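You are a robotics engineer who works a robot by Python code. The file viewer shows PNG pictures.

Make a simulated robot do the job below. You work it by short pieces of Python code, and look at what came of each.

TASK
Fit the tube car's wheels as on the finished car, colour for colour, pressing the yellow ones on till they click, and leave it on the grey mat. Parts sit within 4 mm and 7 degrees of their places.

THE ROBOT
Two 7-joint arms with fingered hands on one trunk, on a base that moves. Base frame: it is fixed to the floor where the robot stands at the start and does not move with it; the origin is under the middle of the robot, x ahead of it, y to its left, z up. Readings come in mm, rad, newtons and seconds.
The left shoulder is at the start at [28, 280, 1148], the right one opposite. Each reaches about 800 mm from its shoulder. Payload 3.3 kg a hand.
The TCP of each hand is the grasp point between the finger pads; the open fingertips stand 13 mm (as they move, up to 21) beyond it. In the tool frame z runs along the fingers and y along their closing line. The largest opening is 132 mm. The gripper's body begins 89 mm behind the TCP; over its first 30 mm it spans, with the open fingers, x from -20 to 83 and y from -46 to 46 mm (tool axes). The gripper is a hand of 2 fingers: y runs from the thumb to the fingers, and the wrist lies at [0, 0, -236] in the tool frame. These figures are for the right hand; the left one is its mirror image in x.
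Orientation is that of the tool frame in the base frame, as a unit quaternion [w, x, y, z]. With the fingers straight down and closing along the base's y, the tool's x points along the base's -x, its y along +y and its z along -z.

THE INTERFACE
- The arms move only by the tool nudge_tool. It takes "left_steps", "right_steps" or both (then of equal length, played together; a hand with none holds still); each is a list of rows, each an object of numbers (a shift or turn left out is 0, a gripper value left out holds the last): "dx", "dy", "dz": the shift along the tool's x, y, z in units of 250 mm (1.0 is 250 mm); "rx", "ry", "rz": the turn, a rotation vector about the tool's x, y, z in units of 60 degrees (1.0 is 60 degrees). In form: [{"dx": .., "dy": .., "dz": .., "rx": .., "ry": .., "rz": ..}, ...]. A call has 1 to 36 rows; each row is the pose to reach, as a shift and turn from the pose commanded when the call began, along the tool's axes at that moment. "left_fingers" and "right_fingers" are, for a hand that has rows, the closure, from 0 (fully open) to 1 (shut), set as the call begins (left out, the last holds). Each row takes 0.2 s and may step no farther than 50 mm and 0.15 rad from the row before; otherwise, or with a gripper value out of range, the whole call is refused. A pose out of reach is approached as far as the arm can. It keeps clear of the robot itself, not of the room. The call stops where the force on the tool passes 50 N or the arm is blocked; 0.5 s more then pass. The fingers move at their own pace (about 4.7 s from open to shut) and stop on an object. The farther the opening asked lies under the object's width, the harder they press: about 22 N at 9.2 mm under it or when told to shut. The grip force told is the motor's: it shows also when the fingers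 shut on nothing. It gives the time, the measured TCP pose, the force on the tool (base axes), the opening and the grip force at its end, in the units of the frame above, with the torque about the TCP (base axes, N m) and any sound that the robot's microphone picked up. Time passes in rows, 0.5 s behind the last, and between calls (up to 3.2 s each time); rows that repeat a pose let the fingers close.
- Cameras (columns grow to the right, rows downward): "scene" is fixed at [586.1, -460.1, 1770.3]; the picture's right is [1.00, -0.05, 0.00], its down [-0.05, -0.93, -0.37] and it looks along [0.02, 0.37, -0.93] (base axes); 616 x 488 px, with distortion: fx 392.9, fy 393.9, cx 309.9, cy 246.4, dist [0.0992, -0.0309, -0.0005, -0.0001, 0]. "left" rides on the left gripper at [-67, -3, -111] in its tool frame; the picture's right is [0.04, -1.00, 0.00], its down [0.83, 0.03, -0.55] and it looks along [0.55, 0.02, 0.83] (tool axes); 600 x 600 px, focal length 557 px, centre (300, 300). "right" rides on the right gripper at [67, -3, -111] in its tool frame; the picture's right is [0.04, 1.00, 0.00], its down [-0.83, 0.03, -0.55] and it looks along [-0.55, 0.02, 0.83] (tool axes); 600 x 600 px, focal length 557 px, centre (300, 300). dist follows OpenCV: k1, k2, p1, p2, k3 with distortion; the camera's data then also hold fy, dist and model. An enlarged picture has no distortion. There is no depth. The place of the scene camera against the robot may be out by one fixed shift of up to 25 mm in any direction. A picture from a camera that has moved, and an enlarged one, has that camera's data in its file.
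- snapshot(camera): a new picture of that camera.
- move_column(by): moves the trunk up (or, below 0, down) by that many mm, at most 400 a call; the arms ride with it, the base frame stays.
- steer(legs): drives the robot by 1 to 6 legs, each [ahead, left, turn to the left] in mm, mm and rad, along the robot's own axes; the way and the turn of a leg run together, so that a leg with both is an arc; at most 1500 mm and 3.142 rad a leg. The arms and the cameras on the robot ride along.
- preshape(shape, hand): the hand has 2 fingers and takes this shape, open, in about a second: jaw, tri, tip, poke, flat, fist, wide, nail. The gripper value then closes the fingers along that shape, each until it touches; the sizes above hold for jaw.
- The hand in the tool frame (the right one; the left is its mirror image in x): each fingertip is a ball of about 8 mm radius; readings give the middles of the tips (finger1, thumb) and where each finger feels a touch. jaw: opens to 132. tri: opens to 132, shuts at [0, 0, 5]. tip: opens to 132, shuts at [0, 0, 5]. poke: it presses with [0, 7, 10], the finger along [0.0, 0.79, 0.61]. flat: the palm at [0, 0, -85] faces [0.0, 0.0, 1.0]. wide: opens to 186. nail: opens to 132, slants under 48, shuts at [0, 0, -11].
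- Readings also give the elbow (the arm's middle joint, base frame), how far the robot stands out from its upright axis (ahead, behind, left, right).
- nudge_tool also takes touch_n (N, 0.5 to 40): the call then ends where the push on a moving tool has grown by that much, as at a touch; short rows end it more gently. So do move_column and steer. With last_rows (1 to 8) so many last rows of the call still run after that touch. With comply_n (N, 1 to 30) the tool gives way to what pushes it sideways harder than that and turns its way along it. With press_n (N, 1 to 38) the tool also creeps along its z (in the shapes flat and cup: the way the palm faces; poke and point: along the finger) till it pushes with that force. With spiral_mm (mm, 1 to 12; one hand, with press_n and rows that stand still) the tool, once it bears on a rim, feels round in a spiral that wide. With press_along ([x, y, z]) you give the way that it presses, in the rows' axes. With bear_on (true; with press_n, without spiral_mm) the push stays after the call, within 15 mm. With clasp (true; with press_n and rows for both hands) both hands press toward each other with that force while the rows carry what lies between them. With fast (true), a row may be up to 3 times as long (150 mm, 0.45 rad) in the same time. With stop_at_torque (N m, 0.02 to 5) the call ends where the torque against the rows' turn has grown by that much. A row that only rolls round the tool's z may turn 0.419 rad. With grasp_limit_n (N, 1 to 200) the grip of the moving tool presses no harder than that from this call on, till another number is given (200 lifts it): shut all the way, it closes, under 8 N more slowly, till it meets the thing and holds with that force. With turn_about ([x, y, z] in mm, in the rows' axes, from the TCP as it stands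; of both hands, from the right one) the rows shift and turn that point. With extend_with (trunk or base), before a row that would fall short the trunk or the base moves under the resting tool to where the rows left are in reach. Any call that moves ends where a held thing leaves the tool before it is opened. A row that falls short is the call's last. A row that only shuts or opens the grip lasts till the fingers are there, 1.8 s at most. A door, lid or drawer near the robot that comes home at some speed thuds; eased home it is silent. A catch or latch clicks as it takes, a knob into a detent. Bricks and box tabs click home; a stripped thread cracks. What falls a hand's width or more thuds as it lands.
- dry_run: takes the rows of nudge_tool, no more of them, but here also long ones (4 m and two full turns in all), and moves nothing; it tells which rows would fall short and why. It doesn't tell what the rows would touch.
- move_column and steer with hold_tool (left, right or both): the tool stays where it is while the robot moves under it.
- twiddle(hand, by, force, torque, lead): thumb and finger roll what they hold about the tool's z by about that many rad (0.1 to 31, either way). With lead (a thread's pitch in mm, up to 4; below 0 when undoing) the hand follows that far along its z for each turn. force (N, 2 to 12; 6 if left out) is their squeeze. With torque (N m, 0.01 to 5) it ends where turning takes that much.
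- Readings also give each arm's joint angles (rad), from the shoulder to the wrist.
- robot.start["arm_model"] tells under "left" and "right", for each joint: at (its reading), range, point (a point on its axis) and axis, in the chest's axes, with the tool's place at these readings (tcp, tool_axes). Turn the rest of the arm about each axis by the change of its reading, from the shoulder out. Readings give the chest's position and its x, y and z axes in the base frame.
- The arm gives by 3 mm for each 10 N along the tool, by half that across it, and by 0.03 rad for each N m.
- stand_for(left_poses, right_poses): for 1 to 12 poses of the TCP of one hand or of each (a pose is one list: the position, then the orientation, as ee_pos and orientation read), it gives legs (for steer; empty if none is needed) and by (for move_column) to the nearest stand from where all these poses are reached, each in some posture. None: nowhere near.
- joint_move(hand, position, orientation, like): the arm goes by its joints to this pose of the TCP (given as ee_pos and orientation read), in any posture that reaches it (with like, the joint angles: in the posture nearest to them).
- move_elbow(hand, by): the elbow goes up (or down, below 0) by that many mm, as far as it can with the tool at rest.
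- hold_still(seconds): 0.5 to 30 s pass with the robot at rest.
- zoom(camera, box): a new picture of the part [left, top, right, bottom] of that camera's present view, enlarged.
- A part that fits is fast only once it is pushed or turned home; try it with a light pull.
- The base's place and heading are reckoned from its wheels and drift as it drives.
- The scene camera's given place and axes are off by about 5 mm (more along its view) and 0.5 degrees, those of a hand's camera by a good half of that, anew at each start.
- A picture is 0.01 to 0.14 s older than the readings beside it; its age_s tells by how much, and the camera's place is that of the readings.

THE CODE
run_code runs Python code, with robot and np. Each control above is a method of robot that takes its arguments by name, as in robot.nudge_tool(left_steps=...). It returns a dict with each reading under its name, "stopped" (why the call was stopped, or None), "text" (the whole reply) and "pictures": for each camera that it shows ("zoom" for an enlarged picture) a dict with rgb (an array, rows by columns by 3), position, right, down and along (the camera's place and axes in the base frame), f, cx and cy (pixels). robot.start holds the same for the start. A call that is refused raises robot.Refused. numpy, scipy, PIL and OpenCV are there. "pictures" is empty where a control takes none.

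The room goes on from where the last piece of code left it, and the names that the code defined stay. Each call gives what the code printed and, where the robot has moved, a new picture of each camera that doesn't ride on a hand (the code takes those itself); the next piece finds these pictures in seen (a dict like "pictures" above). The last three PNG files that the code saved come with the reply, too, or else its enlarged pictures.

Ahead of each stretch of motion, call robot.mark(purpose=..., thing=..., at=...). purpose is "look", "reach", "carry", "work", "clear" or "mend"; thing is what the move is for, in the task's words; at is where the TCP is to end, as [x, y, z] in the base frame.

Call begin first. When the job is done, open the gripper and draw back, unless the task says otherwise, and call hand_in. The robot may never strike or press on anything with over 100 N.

Request:
begin()

```text
The code runs in /workdir/runs/start0.
time: 0.0
left_ee_pos: [451.7, 137.0, 1109.2]
left_orientation: [-0.001, -0.001, 1.0, 0.0]
left_contact_force: [0.1, 0.3, 0.6]
left_wrist_torque: [0.02, 0.06, -0.02]
left_grip_width: 132.1
left_grip_force: 0.1
left_shape: jaw
left_fingertips: [[-0.3, 74.2, 5.1], [-0.1, -75.2, 4.9]]
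left_joint angles: [2.531, -0.176, -2.543, 1.045, -1.117, 1.316, -2.093]
left_elbow: [219.4, 215.1, 1361.9]
right_ee_pos: [426.3, -204.8, 1081.4]
right_orientation: [-0.001, 0.0, 1.0, -0.001]
right_contact_force: [0.0, -0.7, -0.3]
right_wrist_torque: [0.01, 0.01, -0.02]
right_grip_width: 132.1
right_grip_force: 0.0
right_shape: jaw
right_fingertips: [[0.3, 74.1, 5.2], [0.6, -74.2, 4.1]]
right_joint angles: [2.463, 0.176, -2.162, 1.321, -1.463, 0.895, 0.932]
right_elbow: [233.0, -305.1, 1356.4]
trunk travel left (down, up): [-430.0, 331.0]
robot x, y, heading: [1.7, 1.9, -0.003]
stands out: [543.0, 280.0, 340.0, 383.0]
chest position: [13.5, -2.2, 1148.3]
chest axes: [[0.999, 0.0, -0.0443], [0.0, 1.0, 0.0005], [0.0443, -0.0005, 0.999]]
at 0 s; pictures: scene
```

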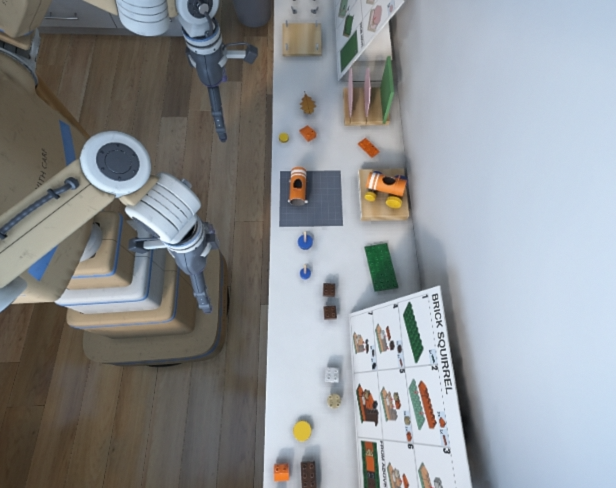

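```python
print(robot.start.keys())
p=robot.start['pictures']['scene']
print({k:v for k,v in p.items() if k!='rgb'})
from PIL import Image
def save(pic,name):
    Image.fromarray(pic['rgb']).save(name)
Z={}
for n,b in dict(a=[262,150,352,240],b=[345,150,425,230],c=[265,215,345,295]).items():
    r=robot.zoom(camera='scene',box=b); Z[n]=r['pictures']['zoom']; save(Z[n],f'z{n}.png')
    print({k:v for k,v in Z[n].items() if k!='rgb'},Z[n]['rgb'].shape)
```

```text
dict_keys(['stopped', 'text', 'time', 'left_ee_pos', 'left_orientation', 'left_contact_force', 'left_wrist_torque', 'left_grip_width', 'left_grip_force', 'left_shape', 'left_fingertips', 'left_joint angles', 'left_elbow', 'right_ee_pos', 'right_orientation', 'right_contact_force', 'right_wrist_torque', 'right_grip_width', 'right_grip_force', 'right_shape', 'right_fingertips', 'right_joint angles', 'right_elbow', 'trunk travel left (down, up)', 'robot x, y, heading', 'stands out', 'chest position', 'chest axes', 'pictures', 'arm_model'])
{'position': array([ 586.1, -460.1, 1770.3]), 'right': array([ 0.9987, -0.0502,  0.    ]), 'down': array([-0.0466, -0.9279, -0.37  ]), 'along': array([ 0.0186,  0.3695, -0.929 ]), 'f': 392.9, 'cx': 309.9, 'cy': 246.4, 'fy': 393.9, 'dist': array([ 0.0992, -0.0309, -0.0005, -0.0001,  0.    ]), 'model': 'radial', 'age_s': 0.028}
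{'position': array([ 586.1, -460.1, 1770.3]), 'right': array([ 0.9987, -0.0502,  0.    ]), 'down': array([-0.0466, -0.9279, -0.37  ]), 'along': array([ 0.0186,  0.3695, -0.929 ]), 'f': 2147.2, 'cx': 323.6, 'cy': 522.5, 'age_s': 0.028} (488, 616, 3)
{'position': array([ 586.1, -460.1, 1770.3]), 'right': array([ 0.9987, -0.0502,  0.    ]), 'down': array([-0.0466, -0.9279, -0.37  ]), 'along': array([ 0.0186,  0.3695, -0.929 ]), 'f': 2415.9, 'cx': -150.5, 'cy': 587.3, 'age_s': 0.028} (488, 616, 3)
{'position': array([ 586.1, -460.1, 1770.3]), 'right': array([ 0.9987, -0.0502,  0.    ]), 'down': array([-0.0466, -0.9279, -0.37  ]), 'along': array([ 0.0186,  0.3695, -0.929 ]), 'f': 2403.9, 'cx': 337.7, 'cy': 191.2, 'age_s': 0.028} (488, 616, 3)
at 0 s; pictures: za.png, zb.png, zc.png
```

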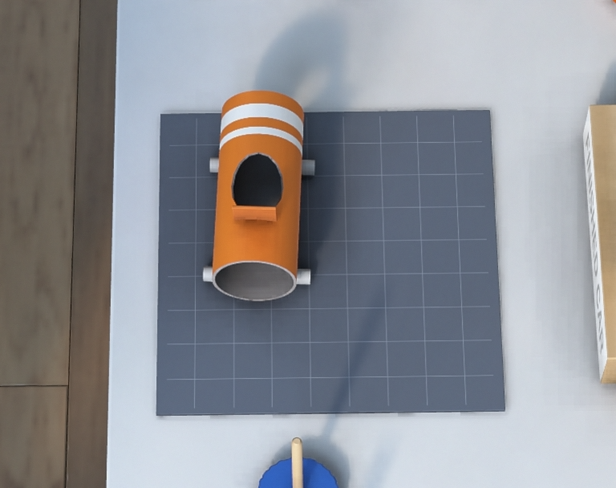

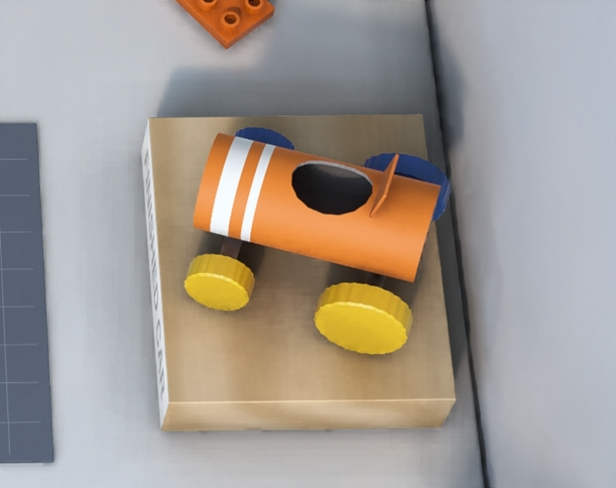

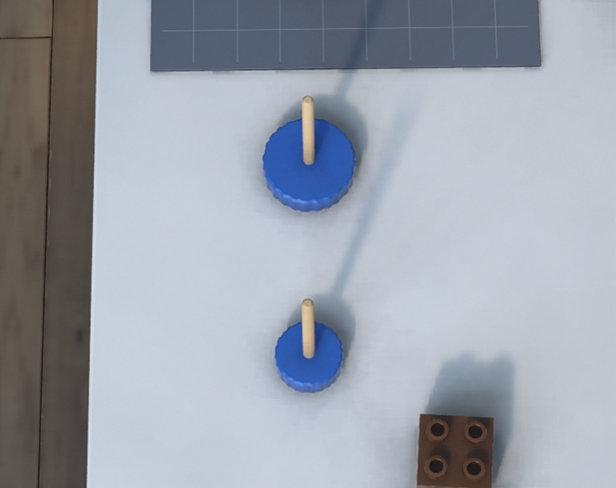

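```python
for n,b in dict(d=[255,95,335,175],e=[265,390,345,470],f=[240,0,440,160]).items():
    r=robot.zoom(camera='scene',box=b); Z[n]=r['pictures']['zoom']; save(Z[n],f'z{n}.png')
    print({k:v for k,v in Z[n].items() if k!='rgb'},Z[n]['rgb'].shape)
print(robot.start['arm_model'])
```

```text
{'position': array([ 586.1, -460.1, 1770.3]), 'right': array([ 0.9987, -0.0502,  0.    ]), 'down': array([-0.0466, -0.9279, -0.37  ]), 'along': array([ 0.0186,  0.3695, -0.929 ]), 'f': 2452.4, 'cx': 400.1, 'cy': 929.5, 'age_s': 0.028} (488, 616, 3)
{'position': array([ 586.1, -460.1, 1770.3]), 'right': array([ 0.9987, -0.0502,  0.    ]), 'down': array([-0.0466, -0.9279, -0.37  ]), 'along': array([ 0.0186,  0.3695, -0.929 ]), 'f': 2526.2, 'cx': 339.0, 'cy': -909.6, 'age_s': 0.028} (488, 616, 3)
{'position': array([ 586.1, -460.1, 1770.3]), 'right': array([ 0.9987, -0.0502,  0.    ]), 'down': array([-0.0466, -0.9279, -0.37  ]), 'along': array([ 0.0186,  0.3695, -0.929 ]), 'f': 1224.8, 'cx': 216.2, 'cy': 746.2, 'age_s': 0.028} (488, 616, 3)
{'left': {'at': [2.53073, -0.17663, -2.54364, 1.04493, -1.11719, 1.31615, -2.09317], 'range': [[-1.15192, 2.96706], [-0.40143, 2.56563], [-2.56563, 2.56563], [0.03491, 2.51327], [-1.46608, 1.46608], [-2.00713, 2.00713], [-3.00197, 3.00197]], 'point': [[15.3, 214.7, 0.7], [15.3, 280.8, 0.7], [64.3, 265.5, 71.3], [196.4, 214.0, 220.6], [363.7, 105.2, 234.0], [423.8, 139.4, 218.9], [426.4, 139.4, 164.0]], 'axis': [[0.0, -1.0, 0.0005], [-0.8215, 0.0003, 0.5702], [-0.5614, 0.1753, -0.8088], [0.5452, 0.8136, -0.2021], [-0.1731, -0.1266, -0.9767], [-0.4984, 0.8666, -0.024], [-0.0465, 0.0009, 0.9989]], 'slides': [False, False, False, False, False, False, False], 'tcp': [434.8, 139.2, -17.2], 'tool_axes': [[-0.9989, 0.0, -0.0465], [0.0, 1.0, -0.0009],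 [0.0465, -0.0009, -0.9989]]}, 'right': {'at': [2.46353, 0.17715, -2.16334, 1.32104, -1.46241, 0.89483, 0.93218], 'range': [[-1.15192, 2.96706], [-0.40143, 2.56563], [-2.56563, 2.56563], [0.03491, 2.51327], [-1.46608, 1.46608], [-2.00713, 2.00713], [-3.00197, 3.00197]], 'point': [[15.3, -213.6, 0.9], [15.3, -279.6, 1.0], [69.0, -295.0, 68.2], [209.1, -307.7, 218.3], [353.6, -170.2, 233.6], [399.9, -203.2, 191.5], [402.5, -203.2, 136.6]], 'axis': [[0.0, -1.0, 0.0005], [0.7813, -0.0003, -0.6241], [0.6144, -0.1758, 0.7692], [-0.5867, 0.55, 0.5943], [0.4649, -0.3721, 0.8034], [0.5956, 0.8028, 0.0272], [0.0471, -0.0011, -0.9989]], 'slides': [False, False, False, False, False, False, False], 'tcp': [411.1, -203.4, -44.5], 'tool_axes': [[-0.9989, 0.0002, -0.0471], [0.0003, 1.0, -0.0011], [0.0471, -0.0011, -0.9989]]}}
at 0 s; pictures: zd.png, ze.png, zf.png
```

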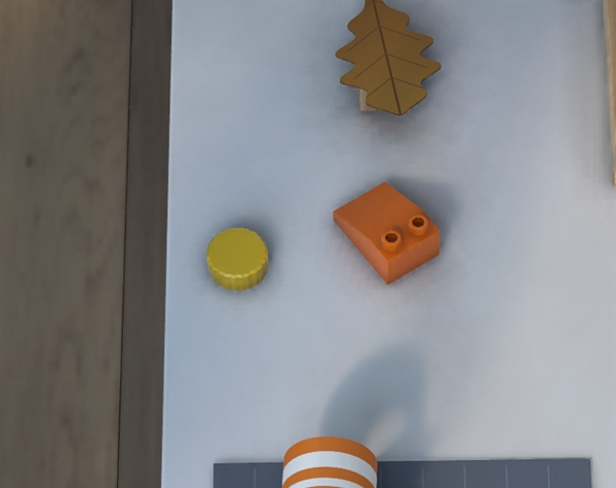

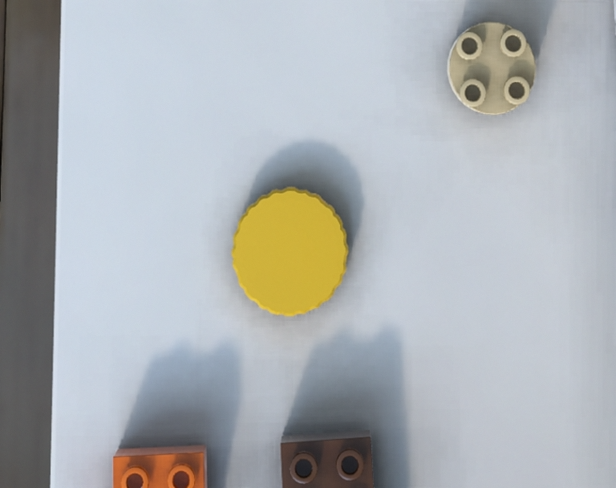

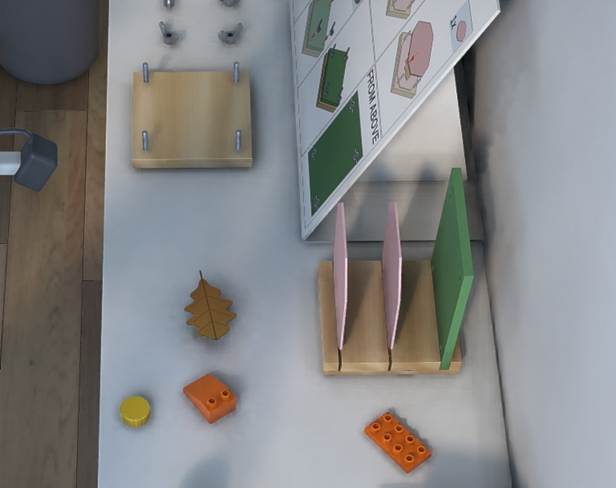

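```python
S={}
for c in ['left','right']:
    r=robot.snapshot(camera=c); S[c+'0']=r['pictures'][c]; save(S[c+'0'],f'{c}0.png')
    print({k:v for k,v in S[c+'0'].items() if k!='rgb'})
r=robot.snapshot(camera='scene'); S['scene0']=r['pictures']['scene']
Image.fromarray(S['scene0']['rgb']).resize((1232,976),Image.LANCZOS).save('scene0.png')
```

```text
{'position': array([ 518.5,  135.2, 1218.6]), 'right': array([-4.070e-02, -9.992e-01,  3.000e-04]), 'down': array([-0.831 ,  0.034 ,  0.5553]), 'along': array([-0.5548,  0.0223, -0.8317]), 'f': 557.0, 'cx': 300.0, 'cy': 300.0, 'age_s': 0.022}
{'position': array([ 359.7, -207.5, 1193.8]), 'right': array([-4.060e-02,  9.992e-01, -4.000e-04]), 'down': array([0.8327, 0.0341, 0.5526]), 'along': array([ 0.5521,  0.0221, -0.8334]), 'f': 557.0, 'cx': 300.0, 'cy': 300.0, 'age_s': 0.02}
at 0 s; pictures: left0.png, right0.png, scene0.png
```

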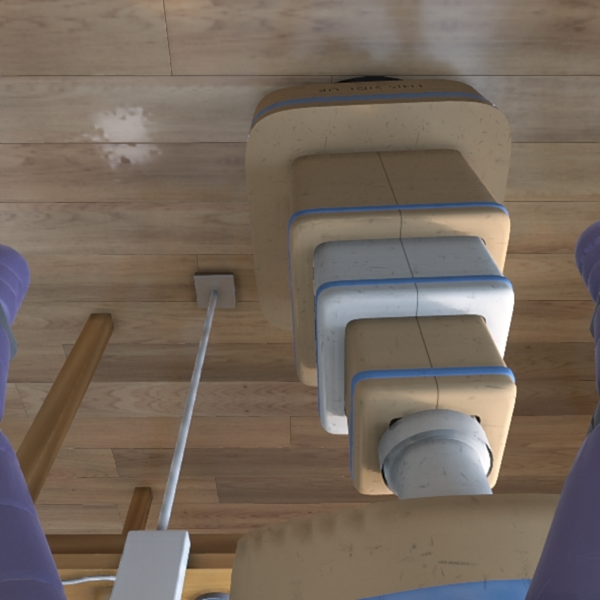

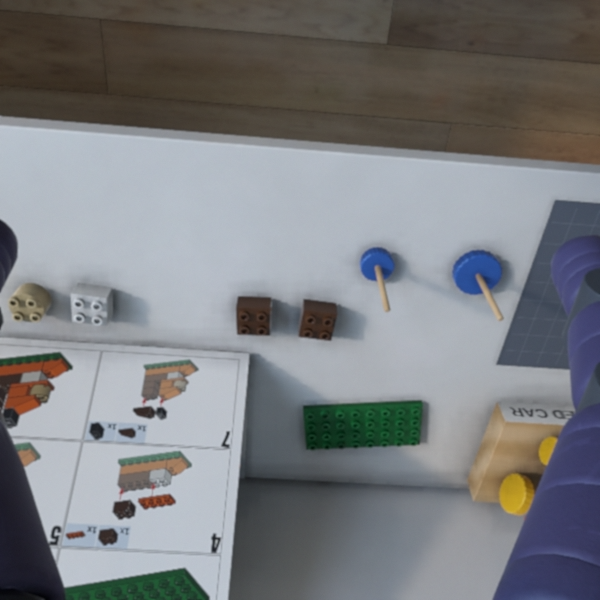

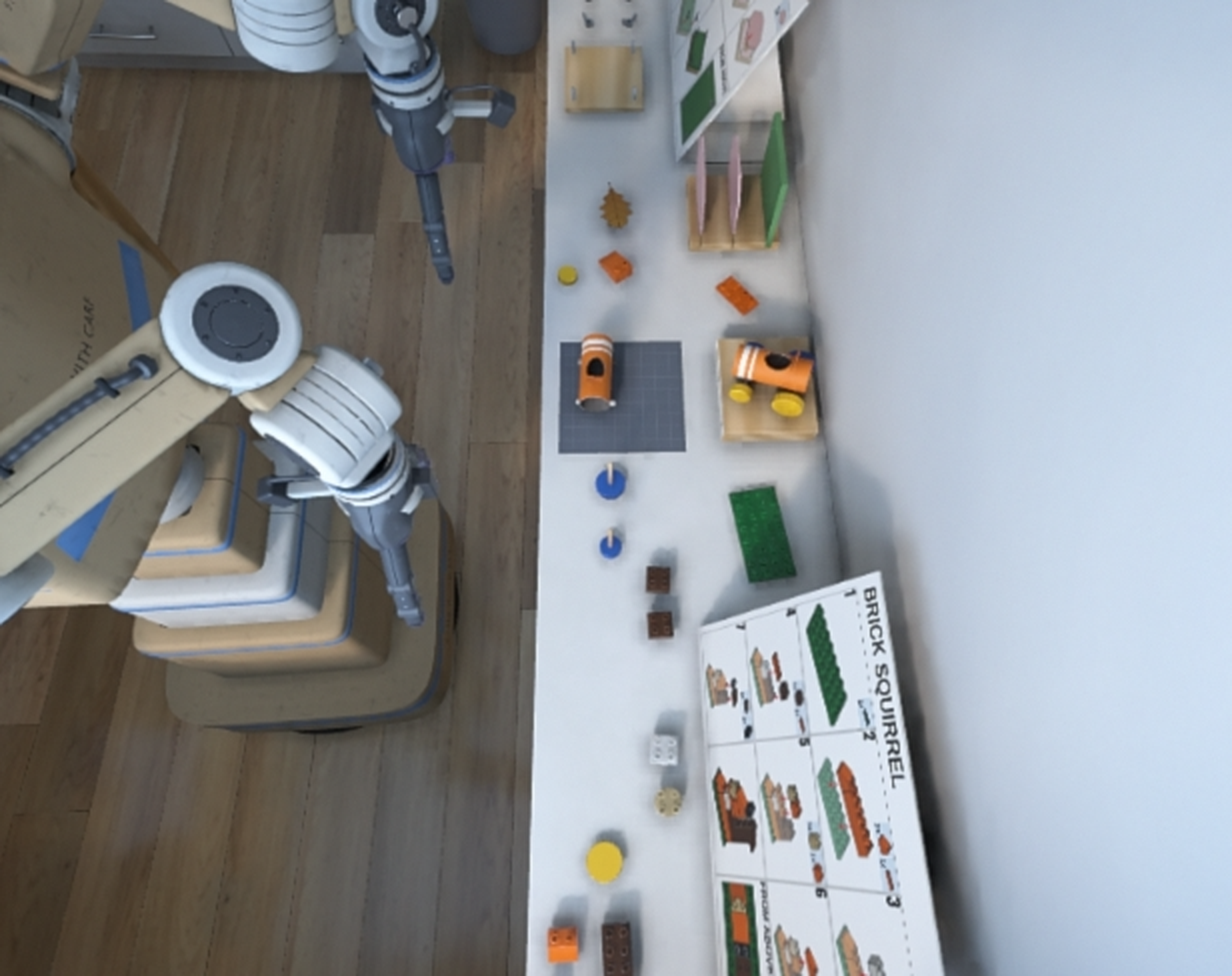

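```python
import cv2
def zoom(cam,box,name):
    r=robot.zoom(camera=cam,box=[int(v) for v in box]); Z[name]=r['pictures']['zoom']; save(Z[name],f'z{name}.png'); return Z[name]
zoom('right',[340,200,540,400],'r1')
zoom('right',[460,380,600,520],'r2')
zoom('right',[0,240,140,380],'r3')
for n in ['r1','r2','r3']: print({k:v for k,v in Z[n].items() if k!='rgb'},Z[n]['rgb'].shape)
```

```text
{'position': array([ 359.7, -207.5, 1193.8]), 'right': array([-4.060e-02,  9.992e-01, -4.000e-04]), 'down': array([0.8327, 0.0341, 0.5526]), 'along': array([ 0.5521,  0.0221, -0.8334]), 'f': 1671.1, 'cx': -120.0, 'cy': 300.0, 'age_s': 0.02} (600, 600, 3)
{'position': array([ 359.7, -207.5, 1193.8]), 'right': array([-4.060e-02,  9.992e-01, -4.000e-04]), 'down': array([0.8327, 0.0341, 0.5526]), 'along': array([ 0.5521,  0.0221, -0.8334]), 'f': 2387.2, 'cx': -685.7, 'cy': -342.9, 'age_s': 0.02} (600, 600, 3)
{'position': array([ 359.7, -207.5, 1193.8]), 'right': array([-4.060e-02,  9.992e-01, -4.000e-04]), 'down': array([0.8327, 0.0341, 0.5526]), 'along': array([ 0.5521,  0.0221, -0.8334]), 'f': 2387.2, 'cx': 1285.7, 'cy': 257.1, 'age_s': 0.02} (600, 600, 3)
at 0 s; pictures: zr1.png, zr2.png, zr3.png
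```

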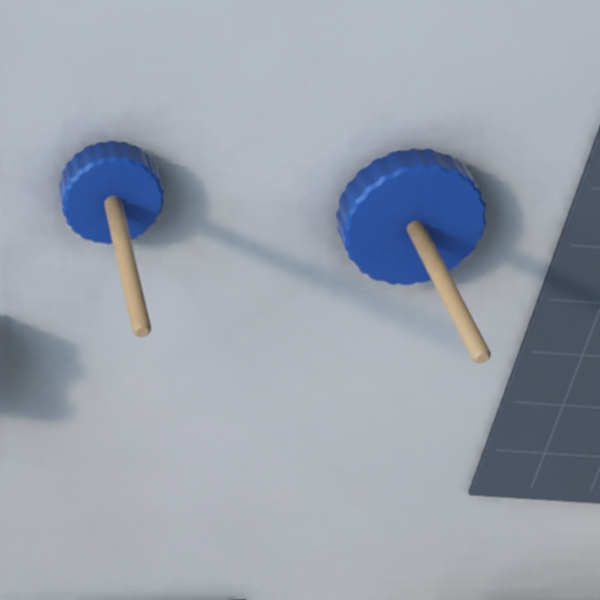

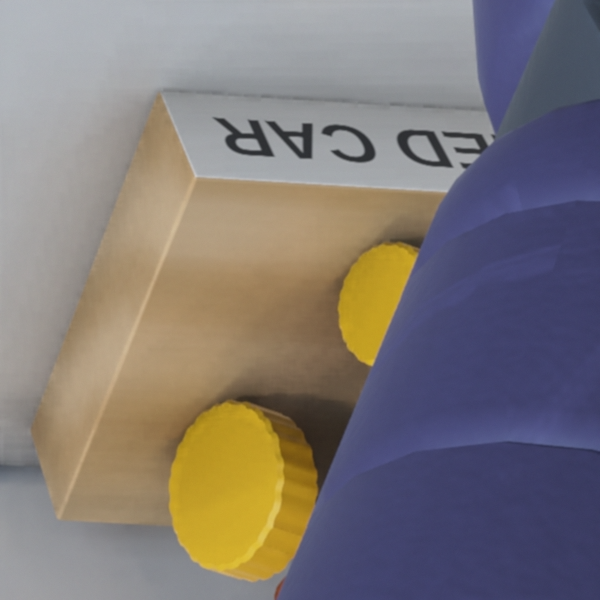

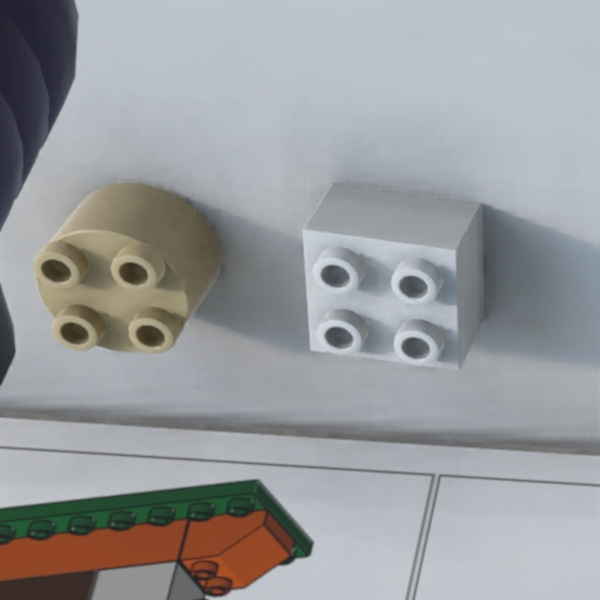

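```python
def ray(p,u,v):
    if 'dist' in p and p.get('dist') is not None:
        K=np.array([[p['f'],0,p['cx']],[0,p['fy'],p['cy']],[0,0,1]])
        x,y=cv2.undistortPoints(np.array([[[u,v]]],float),K,np.array(p['dist']))[0,0]
    else:
        x,y=(u-p['cx'])/p['f'],(v-p['cy'])/p['f']
    d=np.array(p['along'])+x*np.array(p['right'])+y*np.array(p['down'])
    return np.array(p['position'],float),d/np.linalg.norm(d)
def tri(*rays):
    A=np.zeros((3,3));b=np.zeros(3)
    for o,d in rays:
        M=np.eye(3)-np.outer(d,d);A+=M;b+=M@o
    X=np.linalg.solve(A,b)
    return X,[float(np.linalg.norm(np.cross(X-o,d))) for o,d in rays]
def onz(p,u,v,z):
    o,d=ray(p,u,v);return o+d*(z-o[2])/d[2]
def proj(p,X):
    d=np.array(X,float)-p['position'];z=d@p['along']
    return np.stack([p['cx']+p['f']*(d@p['right'])/z,p['cy']+p['f']*(d@p['down'])/z],-1)
np.set_printoptions(precision=2,suppress=True)
pairs={'bigtip':(('c',308,100),('r1',482,356)),'bigbase':(('c',309,160),('r1',415,227)),
'smalltip':(('c',308,303),('r1',142,331)),'smallbase':(('c',309,354),('r1',113,201)),
'matcorner':(('c',541,66),('r1',469,493)),'plinth top':(('b',167,402),('r2',196,177)),'plinth bot':(('b',161,431),('r2',162,92)),
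'plinth top2':(('b',456,399),('r2',58,519)),
'stud1':(('e',468,46),('r3',133,270)),'stud2':(('e',514,44),('r3',150,335)),'stud3':(('e',472,93),('r3',57,268)),'stud4':(('e',517,91),('r3',74,333))}
for k,(a,b) in pairs.items():
    print(k,*tri(ray(Z[a[0]],*a[1:]),ray(Z[b[0]],*b[1:])))
```

```text
bigtip [594.04 -51.42 854.96] [2.922249479695425, 2.9222494796954974]
bigbase [593.91 -52.07 792.73] [3.5313209116414224, 3.5313209116414734]
smalltip [ 590.92 -137.76  851.86] [4.771065893309554, 4.771065893309564]
smallbase [ 590.94 -137.96  787.15] [5.385079109294724, 5.385079109294636]
matcorner [701.12  -6.27 778.34] [2.616074746201249, 2.616074746201171]
plinth top [750.49   7.34 805.17] [2.0599951379257124, 2.059995137925777]
plinth bot [751.22   7.46 776.62] [2.790663500450477, 2.7906635004504556]
plinth top2 [880.44   4.84 800.04] [2.0792949953004842, 2.0792949953006556]
stud1 [ 638.92 -439.89  784.18] [7.35027146221389, 7.350271462213933]
stud2 [ 655.59 -440.05  784.07] [7.240079319953006, 7.240079319953015]
stud3 [ 639.46 -455.91  783.44] [7.436580350642185, 7.436580350642026]
stud4 [ 655.66 -456.02  783.97] [7.371259288059262, 7.37125928805923]
at 0 s; pictures: none, as the robot has not moved
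```

```python
zoom('scene',[310,232,410,332],'g')
zoom('right',[225,275,435,485],'r4')
zoom('scene',[295,350,375,430],'h')
```

```text
at 0 s; pictures: zg.png, zr4.png, zh.png
```

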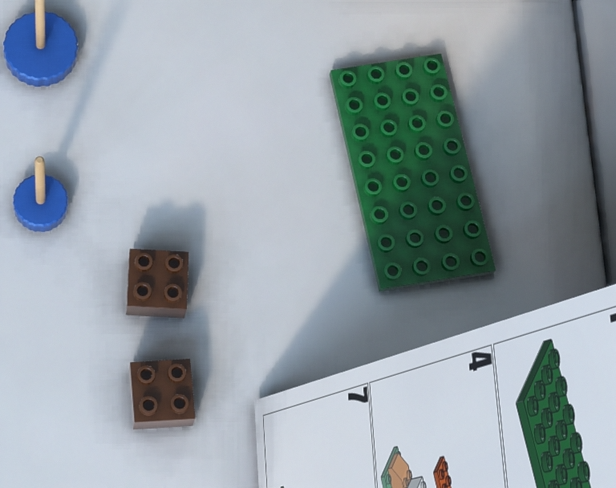

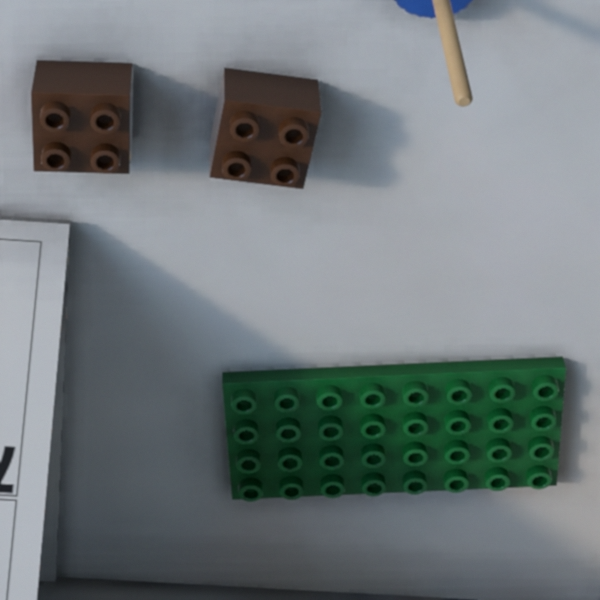

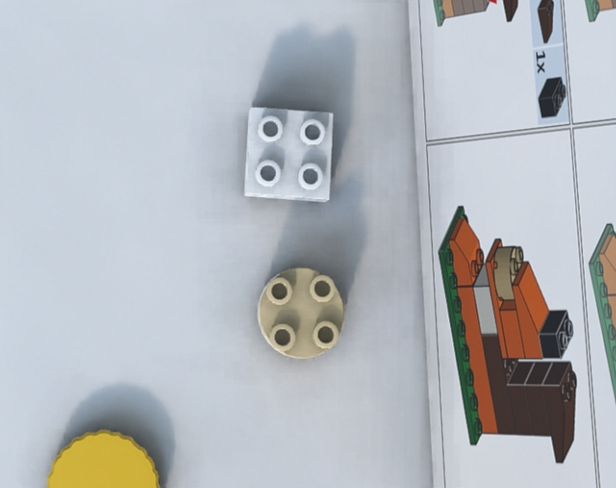

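```python
from scipy.optimize import least_squares
from scipy.spatial.transform import Rotation as Rot
def adj(p,t,w):
    R=Rot.from_rotvec(w).as_matrix(); q=dict(p)
    q['position']=np.array(p['position'])+t
    for k in ['right','down','along']: q[k]=R@np.array(p[k])
    return q
pairs.update({'w1':(('h',270,128),('r3',414,285)),'w2':(('h',313,131),('r3',417,346)),'w3':(('h',268,173),('r3',336,273)),'w4':(('h',311,176),('r3',339,336)),
'g1':(('g',348,78),('r4',545,391)),'g2':(('g',433,65),('r4',540,481)),'g3':(('g',392,271),('r4',243,403)),'g4':(('g',480,257),('r4',251,492)),
'b1':(('g',144,261),('r4',294,134)),'b2':(('g',175,263),('r4',285,174)),'b3':(('g',142,291),('r4',244,128)),'b4':(('g',173,292),('r4',236,168)),
'c1':(('g',147,374),('r4',104,120)),'c2':(('g',178,372),('r4',104,160)),'c3':(('g',148,405),('r4',53,119)),'c4':(('g',180,403),('r4',54,159))})
keys=list(pairs)
X0=np.array([tri(ray(Z[a[0]],*a[1:]),ray(Z[b[0]],*b[1:]))[0] for a,b in pairs.values()])
def res(x):
    ts,ws,tr,wr,zt,hb,hp=x[:3],x[3:6],x[6:9],x[9:12],x[12],x[13],x[14];X=dict(zip(keys,x[15:].reshape(-1,3)))
    r=[ts/15,ws/0.007,tr/2.5,wr/0.004,[(hb-23.7)/0.5]]
    for k,(a,b) in pairs.items():
        r.append((proj(adj(Z[a[0]],ts,ws),X[k])-a[1:])/1.0); r.append((proj(adj(Z[b[0]],tr,wr),X[k])-b[1:])/1.2)
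        if k.startswith('stud') or (len(k)==2 and k[0] in 'wbc'): r.append([(X[k][2]-zt-hb)/0.3])
        if len(k)==2 and k[0]=='g': r.append([(X[k][2]-zt-hp)/0.3])
    r.append([(X['plinth bot'][2]-zt)/0.5,(X['matcorner'][2]-zt-1)/1,(np.linalg.norm(X['g1']-X['g3'])-112)/0.5,(np.linalg.norm(X['g2']-X['g4'])-112)/0.5,(X['plinth top'][2]-X['plinth top2'][2])/.5])
    return np.concatenate([np.ravel(v) for v in r])
s=least_squares(res,np.r_[np.zeros(12),770,23.7,14,X0.ravel()],x_scale=np.r_[[1]*3,[.001]*3,[1]*3,[.001]*3,np.ones(3+X0.size)])
print(s.cost,s.x[:3],np.degrees(s.x[3:6]),s.x[6:9],np.degrees(s.x[9:12]),s.x[12:15])
print(np.sqrt(np.diag(np.linalg.inv(s.jac.T@s.jac)))[:18])
for k,X in zip(keys,s.x[15:].reshape(-1,3)): print(k,X)
ts,ws=s.x[:3],s.x[3:6]; ZT=s.x[12]
def sc(p): return adj(p,ts,ws)
```

```text
8.229505058998395 [11.24  6.47 -5.4 ] [ 0.14 -0.07 -0.27] [-0.31 -0.18  0.15] [-0.06 -0.    0.07] [757.58  23.28  10.48]
[5.52 4.59 4.44 0.   0.01 0.   2.47 2.47 2.47 0.   0.   0.   3.31 0.46
 0.79 3.06 2.93 3.19]
bigtip [608.52 -38.8  834.42]
bigbase [608.27 -39.12 768.96]
smalltip [ 603.96 -129.63  835.  ]
smallbase [ 603.73 -129.61  767.94]
matcorner [717.49   6.14 758.68]
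plinth top [767.54  19.07 788.19]
plinth bot [768.68  19.87 757.97]
plinth top2 [897.14  13.85 787.94]
stud1 [ 646.48 -436.77  780.93]
stud2 [ 663.21 -436.96  780.88]
stud3 [ 646.74 -452.6   780.86]
stud4 [ 663.19 -452.9   780.96]
w1 [ 647.8  -378.78  780.93]
w2 [ 663.82 -380.73  780.83]
w3 [ 645.69 -394.76  780.78]
w4 [ 661.85 -396.88  780.85]
g1 [778.08 -68.07 768.09]
g2 [826.21 -62.61 768.06]
g3 [ 789.28 -179.55  768.05]
g4 [ 837.36 -174.11  768.03]
b1 [ 656.23 -170.37  780.81]
b2 [ 672.45 -172.24  780.78]
b3 [ 654.31 -186.53  780.86]
b4 [ 670.44 -188.18  780.85]
c1 [ 653.43 -231.04  780.8 ]
c2 [ 669.42 -230.94  780.78]
c3 [ 653.27 -247.21  780.9 ]
c4 [ 669.45 -247.1   780.83]
at 0 s; pictures: none, as the robot has not moved
```

```python
def show(p,box,name,scale=4,pts=()):
    im=Image.fromarray(p['rgb']).crop(box).resize((int((box[2]-box[0])*scale),int((box[3]-box[1])*scale)),Image.BICUBIC)
    from PIL import ImageDraw
    d=ImageDraw.Draw(im)
    for u,v in pts:
        x,y=(u+0.5-box[0])*scale,(v+0.5-box[1])*scale; d.ellipse([x-1,y-1,x+1,y+1],fill=(255,0,0))
    im.save(name)
for n,(k,u,v,h) in dict(m1=('a',161,114,1),m2=('a',490,110,1),m3=('a',506,411,1),m4=('a',157,415,1),
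  ys=('d',238,252,12),ysl=('d',207,252,12),ysr=('d',268,252,12),yb=('e',290,253,12),ybl=('e',233,253,12),ybr=('e',347,253,12),
  bbl=('c',263,160,11),bbr=('c',356,160,11),bsl=('c',275,353,11),bsr=('c',344,353,11),edge1=('a',118,0,0),edge2=('a',107,480,0),edge3=('e',56,480,0),
  sf1=('a',210,165,4),sf2=('a',315,167,4),sr1=('a',203,274,10),sr2=('a',311,277,10),brick=('d',385,225,19),leaf=('d',390,60,20),wall=('b',430,50,0)).items():
    print(n,onz(sc(Z[k]),u,v,ZT+h))
zoom('scene',[275,162,325,212],'car'); zoom('scene',[360,165,412,213],'fin')
show(Z['car'],(0,0,616,488),'car.png',2);show(Z['fin'],(0,0,616,488),'fin.png',2)
for n in ['car','fin']: print({k:v for k,v in Z[n].items() if k!='rgb'},Z[n]['rgb'].shape)
```

```text
m1 [545.02 194.48 758.58]
m2 [724.83 187.27 758.58]
m3 [717.9    6.12 758.58]
m4 [538.13  13.65 758.58]
ys [560.42 307.77 769.58]
ysl [545.2  308.6  769.58]
ysr [575.15 306.98 769.58]
yb [ 578.15 -502.32  769.58]
ybl [ 557.75 -501.19  769.58]
ybr [ 598.54 -503.44  769.58]
bbl [587.68 -37.73 768.58]
bbr [629.37 -40.01 768.58]
bsl [ 588.96 -128.84  768.58]
bsr [ 618.91 -130.47  768.58]
edge1 [522.91 270.91 757.58]
edge2 [511.69 -20.91 757.58]
edge3 [ 492.23 -570.96  757.58]
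sf1 [570.71 159.01 761.58]
sf2 [627.2  154.7  761.58]
sr1 [564.88  89.53 767.58]
sr2 [621.38  84.67 767.58]
brick [633.2  314.57 776.58]
leaf [641.03 415.14 777.58]
wall [922.26 219.4  757.58]
{'position': array([ 586.1, -460.1, 1770.3]), 'right': array([ 1.  , -0.05,  0.  ]), 'down': array([-0.05, -0.93, -0.37]), 'along': array([ 0.02,  0.37, -0.93]), 'f': 3867.7, 'cx': 404.8, 'cy': 824.8, 'age_s': 0.028} (488, 616, 3)
{'position': array([ 586.1, -460.1, 1770.3]), 'right': array([ 1.  , -0.05,  0.  ]), 'down': array([-0.05, -0.93, -0.37]), 'along': array([ 0.02,  0.37, -0.93]), 'f': 4021.2, 'cx': -465.5, 'cy': 826.1, 'age_s': 0.028} (488, 616, 3)
at 0 s; pictures: zfin.png, car.png, fin.png
```

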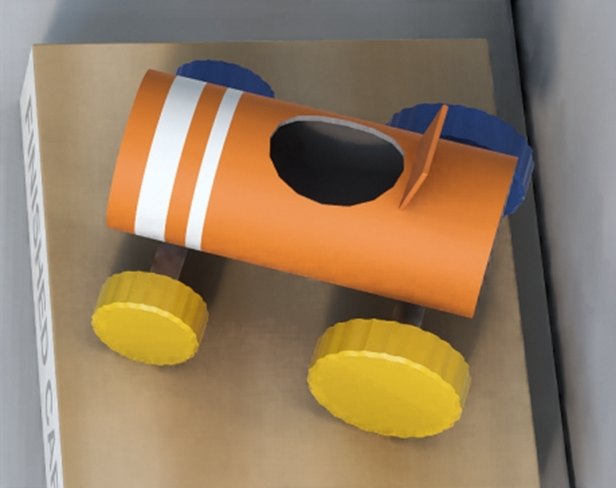

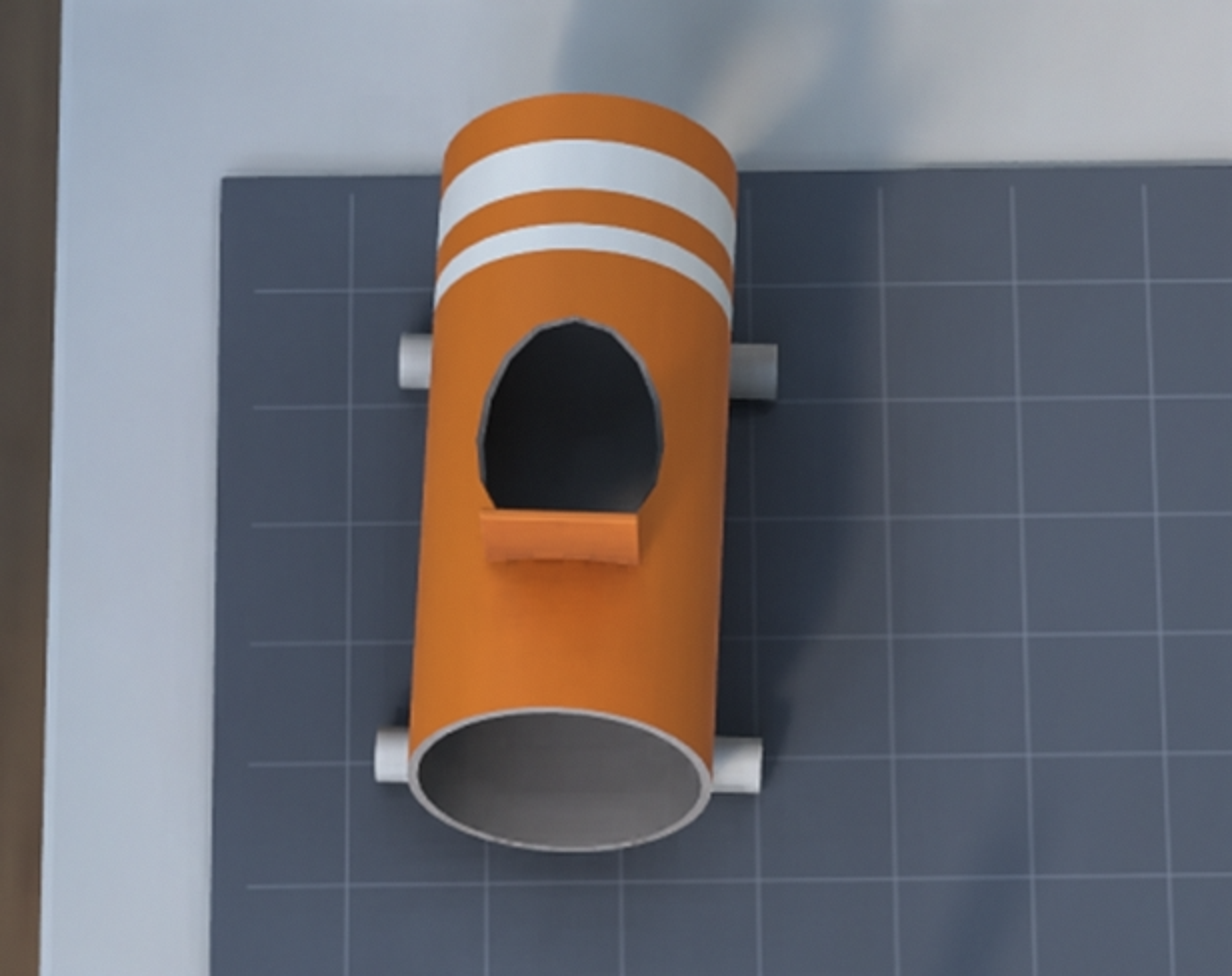

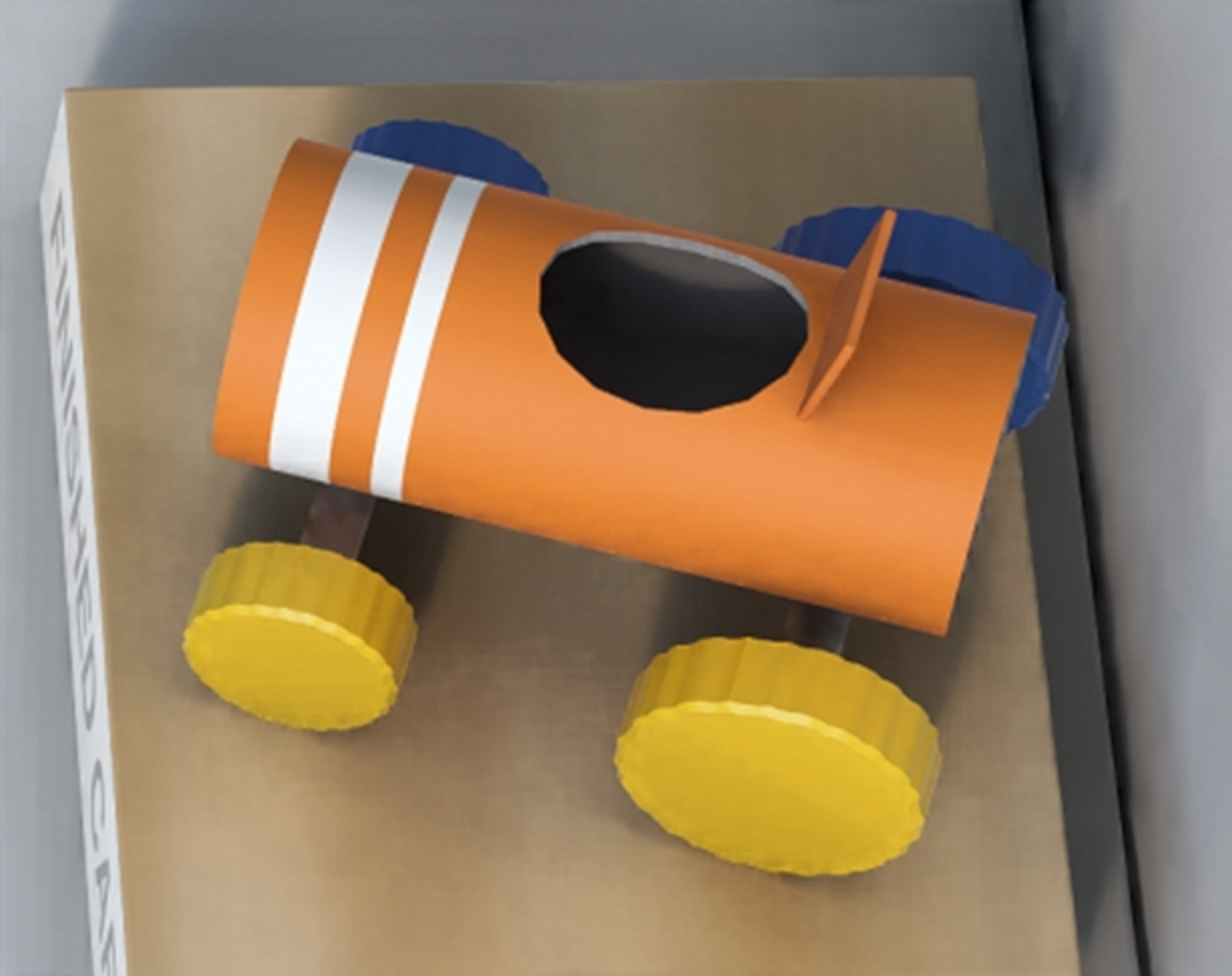

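```python
AM=robot.start['arm_model']
def q2R(q): return Rot.from_quat([q[1],q[2],q[3],q[0]]).as_matrix()
def R2q(R):
    q=Rot.from_matrix(R).as_quat(); return [float(q[3]),float(q[0]),float(q[1]),float(q[2])]
def unit(v): v=np.array(v,float); return v/np.linalg.norm(v)
def rod(a,t):
    K=np.array([[0,-a[2],a[1]],[a[2],0,-a[0]],[-a[1],a[0],0]]); return np.eye(3)+np.sin(t)*K+(1-np.cos(t))*K@K
def fk(h,q):
    m=AM[h];R=np.eye(3);t=np.zeros(3);P=[]
    for i in range(7):
        p=np.array(m['point'][i]);P.append(R@p+t)
        Ri=rod(unit(m['axis'][i]),q[i]-m['at'][i]); t=t+R@(p-Ri@p); R=R@Ri
    return R@np.array(m['tcp'])+t,R@np.array(m['tool_axes']).T,np.array(P)
st=robot.start
C0=np.array(st['chest position']);CR=np.array(st['chest axes']).T
for h in ['left','right']:
    p,R,P=fk(h,st[h+'_joint angles']);print(C0+CR@p,st[h+'_ee_pos'],(CR@R).round(3),C0+CR@P[3])
def ik(h,p,R,C,q0=None,n=8,CRm=None):
    CRm=CR if CRm is None else CRm
    rg=np.array(AM[h]['range']);mid=rg.mean(1);hw=(rg[:,1]-rg[:,0])/2
    pc=CRm.T@(p-C);Rc=CRm.T@R
    def f(q):
        a,B,_=fk(h,q);return np.r_[(a-pc),300*Rot.from_matrix(Rc.T@B).as_rotvec(),1.0*((q-mid)/hw)**4]
    out=[];rs=np.random.RandomState(0)
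    for i in range(n):
        qi=np.clip(np.array(q0 if q0 is not None else AM[h]['at'])+(rs.randn(7)*0.8 if i else 0),rg[:,0]+.01,rg[:,1]-.01)
        s=least_squares(f,qi,bounds=(rg[:,0],rg[:,1]),max_nfev=80)
        out.append((s.cost,np.linalg.norm(s.fun[:6]),s.x,C+CRm@fk(h,s.x)[2][3]))
    return out
# car body fit from the scene zoom (pixel coords from the 2x picture)
pc=sc(Z['car'])
def px(u,v): return ((u+.5)/2-.5,(v+.5)/2-.5)
E={k:onz(pc,*px(*v),ZT+1+4.2) for k,v in dict(fl=(400,361),fr=(777,372),rl=(376,754),rr=(762,766)).items()}
print(E); print('len',np.linalg.norm(E['fl']-E['fr']),np.linalg.norm(E['rl']-E['rr']),'wb',np.linalg.norm(E['fl']-E['rl']),np.linalg.norm(E['fr']-E['rr']))
fdir=unit(E['fl']+E['fr']-E['rl']-E['rr']);print(fdir,unit(E['fl']-E['fr']+E['rl']-E['rr']),sum(E.values())/4)
for h in [26,28,30,32,34]:
    print(h,[onz(pc,*px(u,v),ZT+1+h+dh) for u,v,dh in [(408,775,0),(714,786,0),(555,707,22),(568,852,-22),(590,93,22)]])
print('base front',onz(sc(S['scene0']),228,275,200),onz(sc(S['scene0']),228,275,300))
zoom('scene',[175,215,255,320],'hr');zoom('scene',[180,30,270,145],'hl');zoom('right',[450,200,600,480],'fing')
```

```text
[ 447.12  136.93 1112.1 ] [451.7, 137.0, 1109.2] [[-1.  0.  0.]
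 [ 0.  1. -0.]
 [-0. -0. -1.]] [ 219.43  211.85 1360.17]
[ 421.96 -204.97 1085.42] [426.3, -204.8, 1081.4] [[-1. -0.  0.]
 [-0.  1. -0.]
 [-0. -0. -1.]] [ 232.17 -309.65 1356.9 ]
{'fl': array([570.62, 158.49, 762.78]), 'fr': array([626.83, 153.54, 762.78]), 'rl': array([564.78,  92.28, 762.78]), 'rr': array([621.09,  87.23, 762.78])}
len 56.42377736612115 56.54007541334325 wb 66.46618954040059 66.551216571993
[0.09 1.   0.  ] [-1.    0.09  0.  ] [595.83 122.89 762.78]
26 [array([569.94,  76.77, 784.58]), array([613.56,  72.62, 784.58]), array([591.54,  74.51, 806.58]), array([592.14,  74.75, 762.58]), array([600.92, 175.16, 806.58])]
28 [array([570.  ,  75.69, 786.58]), array([613.52,  71.54, 786.58]), array([591.55,  73.41, 808.58]), array([592.15,  73.7 , 764.58]), array([600.91, 173.85, 808.58])]
30 [array([570.05,  74.6 , 788.58]), array([613.49,  70.47, 788.58]), array([591.56,  72.31, 810.58]), array([592.16,  72.64, 766.58]), array([600.9 , 172.53, 810.58])]
32 [array([570.11,  73.52, 790.58]), array([613.46,  69.39, 790.58]), array([591.57,  71.2 , 812.58]), array([592.17,  71.59, 768.58]), array([600.9 , 171.22, 812.58])]
34 [array([570.17,  72.44, 792.58]), array([613.42,  68.32, 792.58]), array([591.59,  70.1 , 814.58]), array([592.18,  70.53, 770.58]), array([600.89, 169.91, 814.58])]
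base front [287.08  64.18 200.  ] [306.9   31.09 300.  ]
at 0 s; pictures: zhr.png, zhl.png, zfing.png
```

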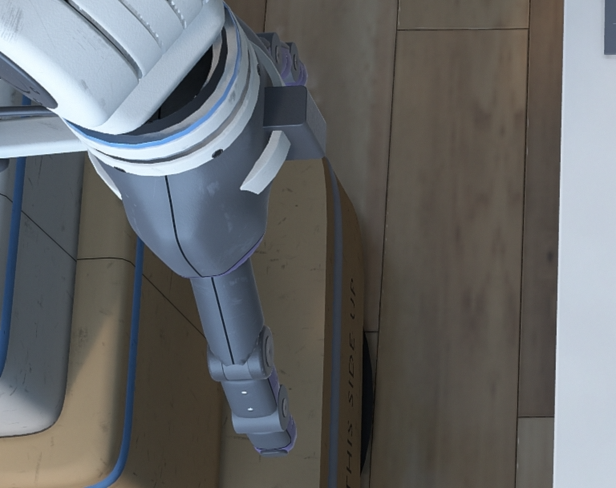

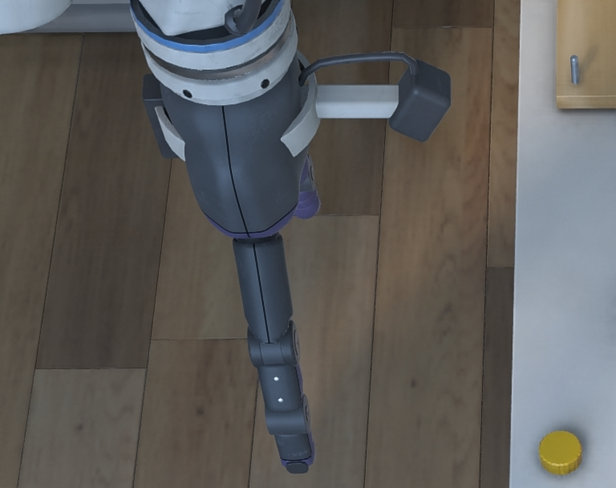

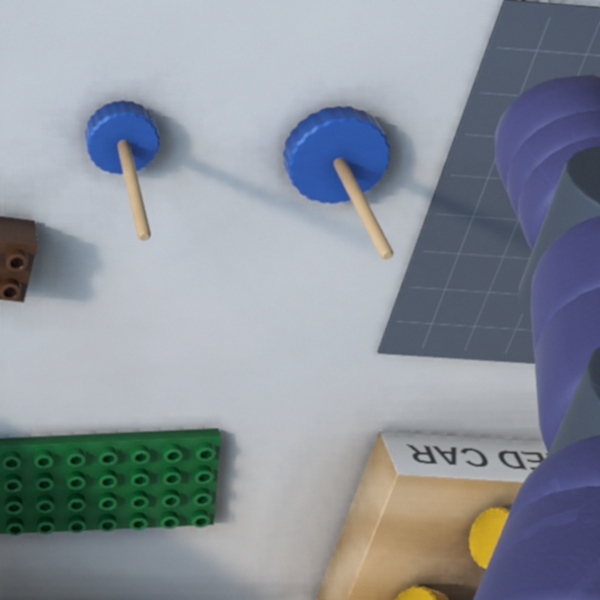

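```python
TH=np.radians(33)
def carR(f,u):  # columns f,l,u
    f=unit(f);u=unit(np.array(u)-f*(np.array(u)@f));return np.c_[f,np.cross(u,f),u]
def toolInCar(sg,th=TH):
    z=np.array([0,-np.sin(th),-np.cos(th)]);x=np.array([sg,0,0.]);return np.c_[x,np.cross(z,x),z]
def down(yaw):  # yaw in deg from the default
    return Rot.from_euler('z',yaw,degrees=True).as_matrix()@np.diag([-1.,1,-1])
def side(phi):
    u=np.array([np.cos(np.radians(phi)),np.sin(np.radians(phi)),0]);return carR(np.cross([0,0,1.],u),u)
CAR0=np.array([595.9,122.7,ZT+31]);RC0=carR(fdir,[0,0,1])
AXB=np.array([608.4,-39,ZT]);AXS=np.array([603.8,-129.6,ZT])
YB=np.array([578.2,-502.3,ZT]);YS=np.array([560.3,307.8,ZT])
import time
def rep(h,name,p,R,C,n=6):
    o=ik(h,p,R,C,n=n);o.sort(key=lambda a:a[0]);b=o[0]
    print(f'{h} {name}: cost {b[0]:.2f} err {b[1]:.1f} q {b[2]} elbow {b[3].round()}')
t0=time.time()
for base in [(170,0,0),(170,0,-100),(170,0,60)]:
    C=C0+np.array(base);print('--',base)
    rep('right','yb',YB+[0,0,14],down(0),C)
    rep('right','pb',AXB+[0,0,90],down(30),C)
    rep('right','ps',AXS+[0,0,90],down(30),C)
    for sg in [1,-1]:
        rep('left',f'grasp{sg}',CAR0,RC0@toolInCar(sg),C)
        for phi in [120]:
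            Rs=side(phi)
            rep('left',f'side{sg} {phi}',AXB+Rs@[36,40,26],Rs@toolInCar(sg),C)
print(time.time()-t0)
```

```text
-- (170, 0, 0)
right yb: cost 0.17 err 0.0 q [ 1.67  0.96 -2.04  1.23 -1.18  0.17  0.29] elbow [ 387. -505. 1146.]
right pb: cost 0.36 err 0.0 q [ 1.87 -0.23 -2.12  1.07 -1.14  0.5   0.82] elbow [ 471. -192. 1205.]
right ps: cost 0.18 err 0.0 q [ 1.91  0.09 -2.1   1.42 -1.12  0.37  0.81] elbow [ 482. -284. 1221.]
left grasp1: cost 0.66 err 0.0 q [ 1.79  0.08 -2.24  1.98 -1.   -0.65 -2.95] elbow [ 489.  280. 1183.]
left side1 120: cost 0.03 err 0.0 q [ 0.93  0.5  -1.53  1.89 -0.23 -0.55 -2.04] elbow [408. 394. 980.]
left grasp-1: cost 0.18 err 0.0 q [ 1.68  0.17 -2.09  1.96 -1.14 -0.7   0.12] elbow [ 490.  302. 1153.]
left side-1 120: cost 5178.32 err 101.8 q [ 1.58 -0.4  -2.57  2.16 -1.47 -1.64 -2.5 ] elbow [ 460.  151. 1118.]
-- (170, 0, -100)
right yb: cost 0.40 err 0.0 q [ 2.07  0.94 -2.29  1.34 -1.3   0.33  0.35] elbow [ 376. -505. 1115.]
right pb: cost 0.41 err 0.0 q [ 2.15 -0.25 -2.18  1.11 -1.11  0.79  0.86] elbow [ 445. -188. 1176.]
right ps: cost 0.21 err 0.0 q [ 2.18  0.07 -2.14  1.45 -1.12  0.63  0.83] elbow [ 453. -279. 1194.]
left grasp1: cost 0.53 err 0.0 q [ 2.1   0.12 -2.14  2.14 -1.06 -0.39 -2.84] elbow [ 464.  289. 1172.]
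left side1 120: cost 0.03 err 0.0 q [ 1.07  0.49 -1.28  2.1  -0.7  -0.65 -1.65] elbow [434. 393. 917.]
left grasp-1: cost 0.20 err 0.0 q [ 2.06  0.14 -2.09  2.14 -1.12 -0.4   0.29] elbow [ 467.  295. 1163.]
left side-1 120: cost 4293.70 err 92.7 q [ 2.14 -0.4  -2.33  2.33 -0.76 -1.21 -3.  ] elbow [ 433.  146. 1164.]
-- (170, 0, 60)
right yb: cost 0.10 err 0.0 q [ 1.43  0.9  -1.89  1.07 -1.11  0.11  0.21] elbow [ 395. -494. 1163.]
right pb: cost 0.39 err 0.0 q [ 1.68 -0.25 -2.09  0.94 -1.16  0.37  0.73] elbow [ 475. -186. 1214.]
right ps: cost 0.17 err 0.0 q [ 1.73  0.08 -2.07  1.33 -1.12  0.23  0.75] elbow [ 491. -281. 1230.]
left grasp1: cost 0.89 err 0.0 q [ 1.69 -0.02 -2.45  1.84 -0.77 -0.69 -3.  ] elbow [ 490.  253. 1211.]
left side1 120: cost 0.05 err 0.0 q [ 0.87  0.46 -1.66  1.7  -0.04 -0.42 -2.16] elbow [ 399.  381. 1022.]
left grasp-1: cost 0.10 err 0.0 q [ 1.33  0.28 -1.88  1.8  -1.11 -0.91 -0.24] elbow [ 473.  332. 1121.]
left side-1 120: cost 7234.12 err 120.3 q [ 1.43 -0.4  -2.57  2.03 -1.47 -1.62 -2.59] elbow [ 452.  151. 1138.]
7.301097869873047
at 0 s; pictures: none, as the robot has not moved
```

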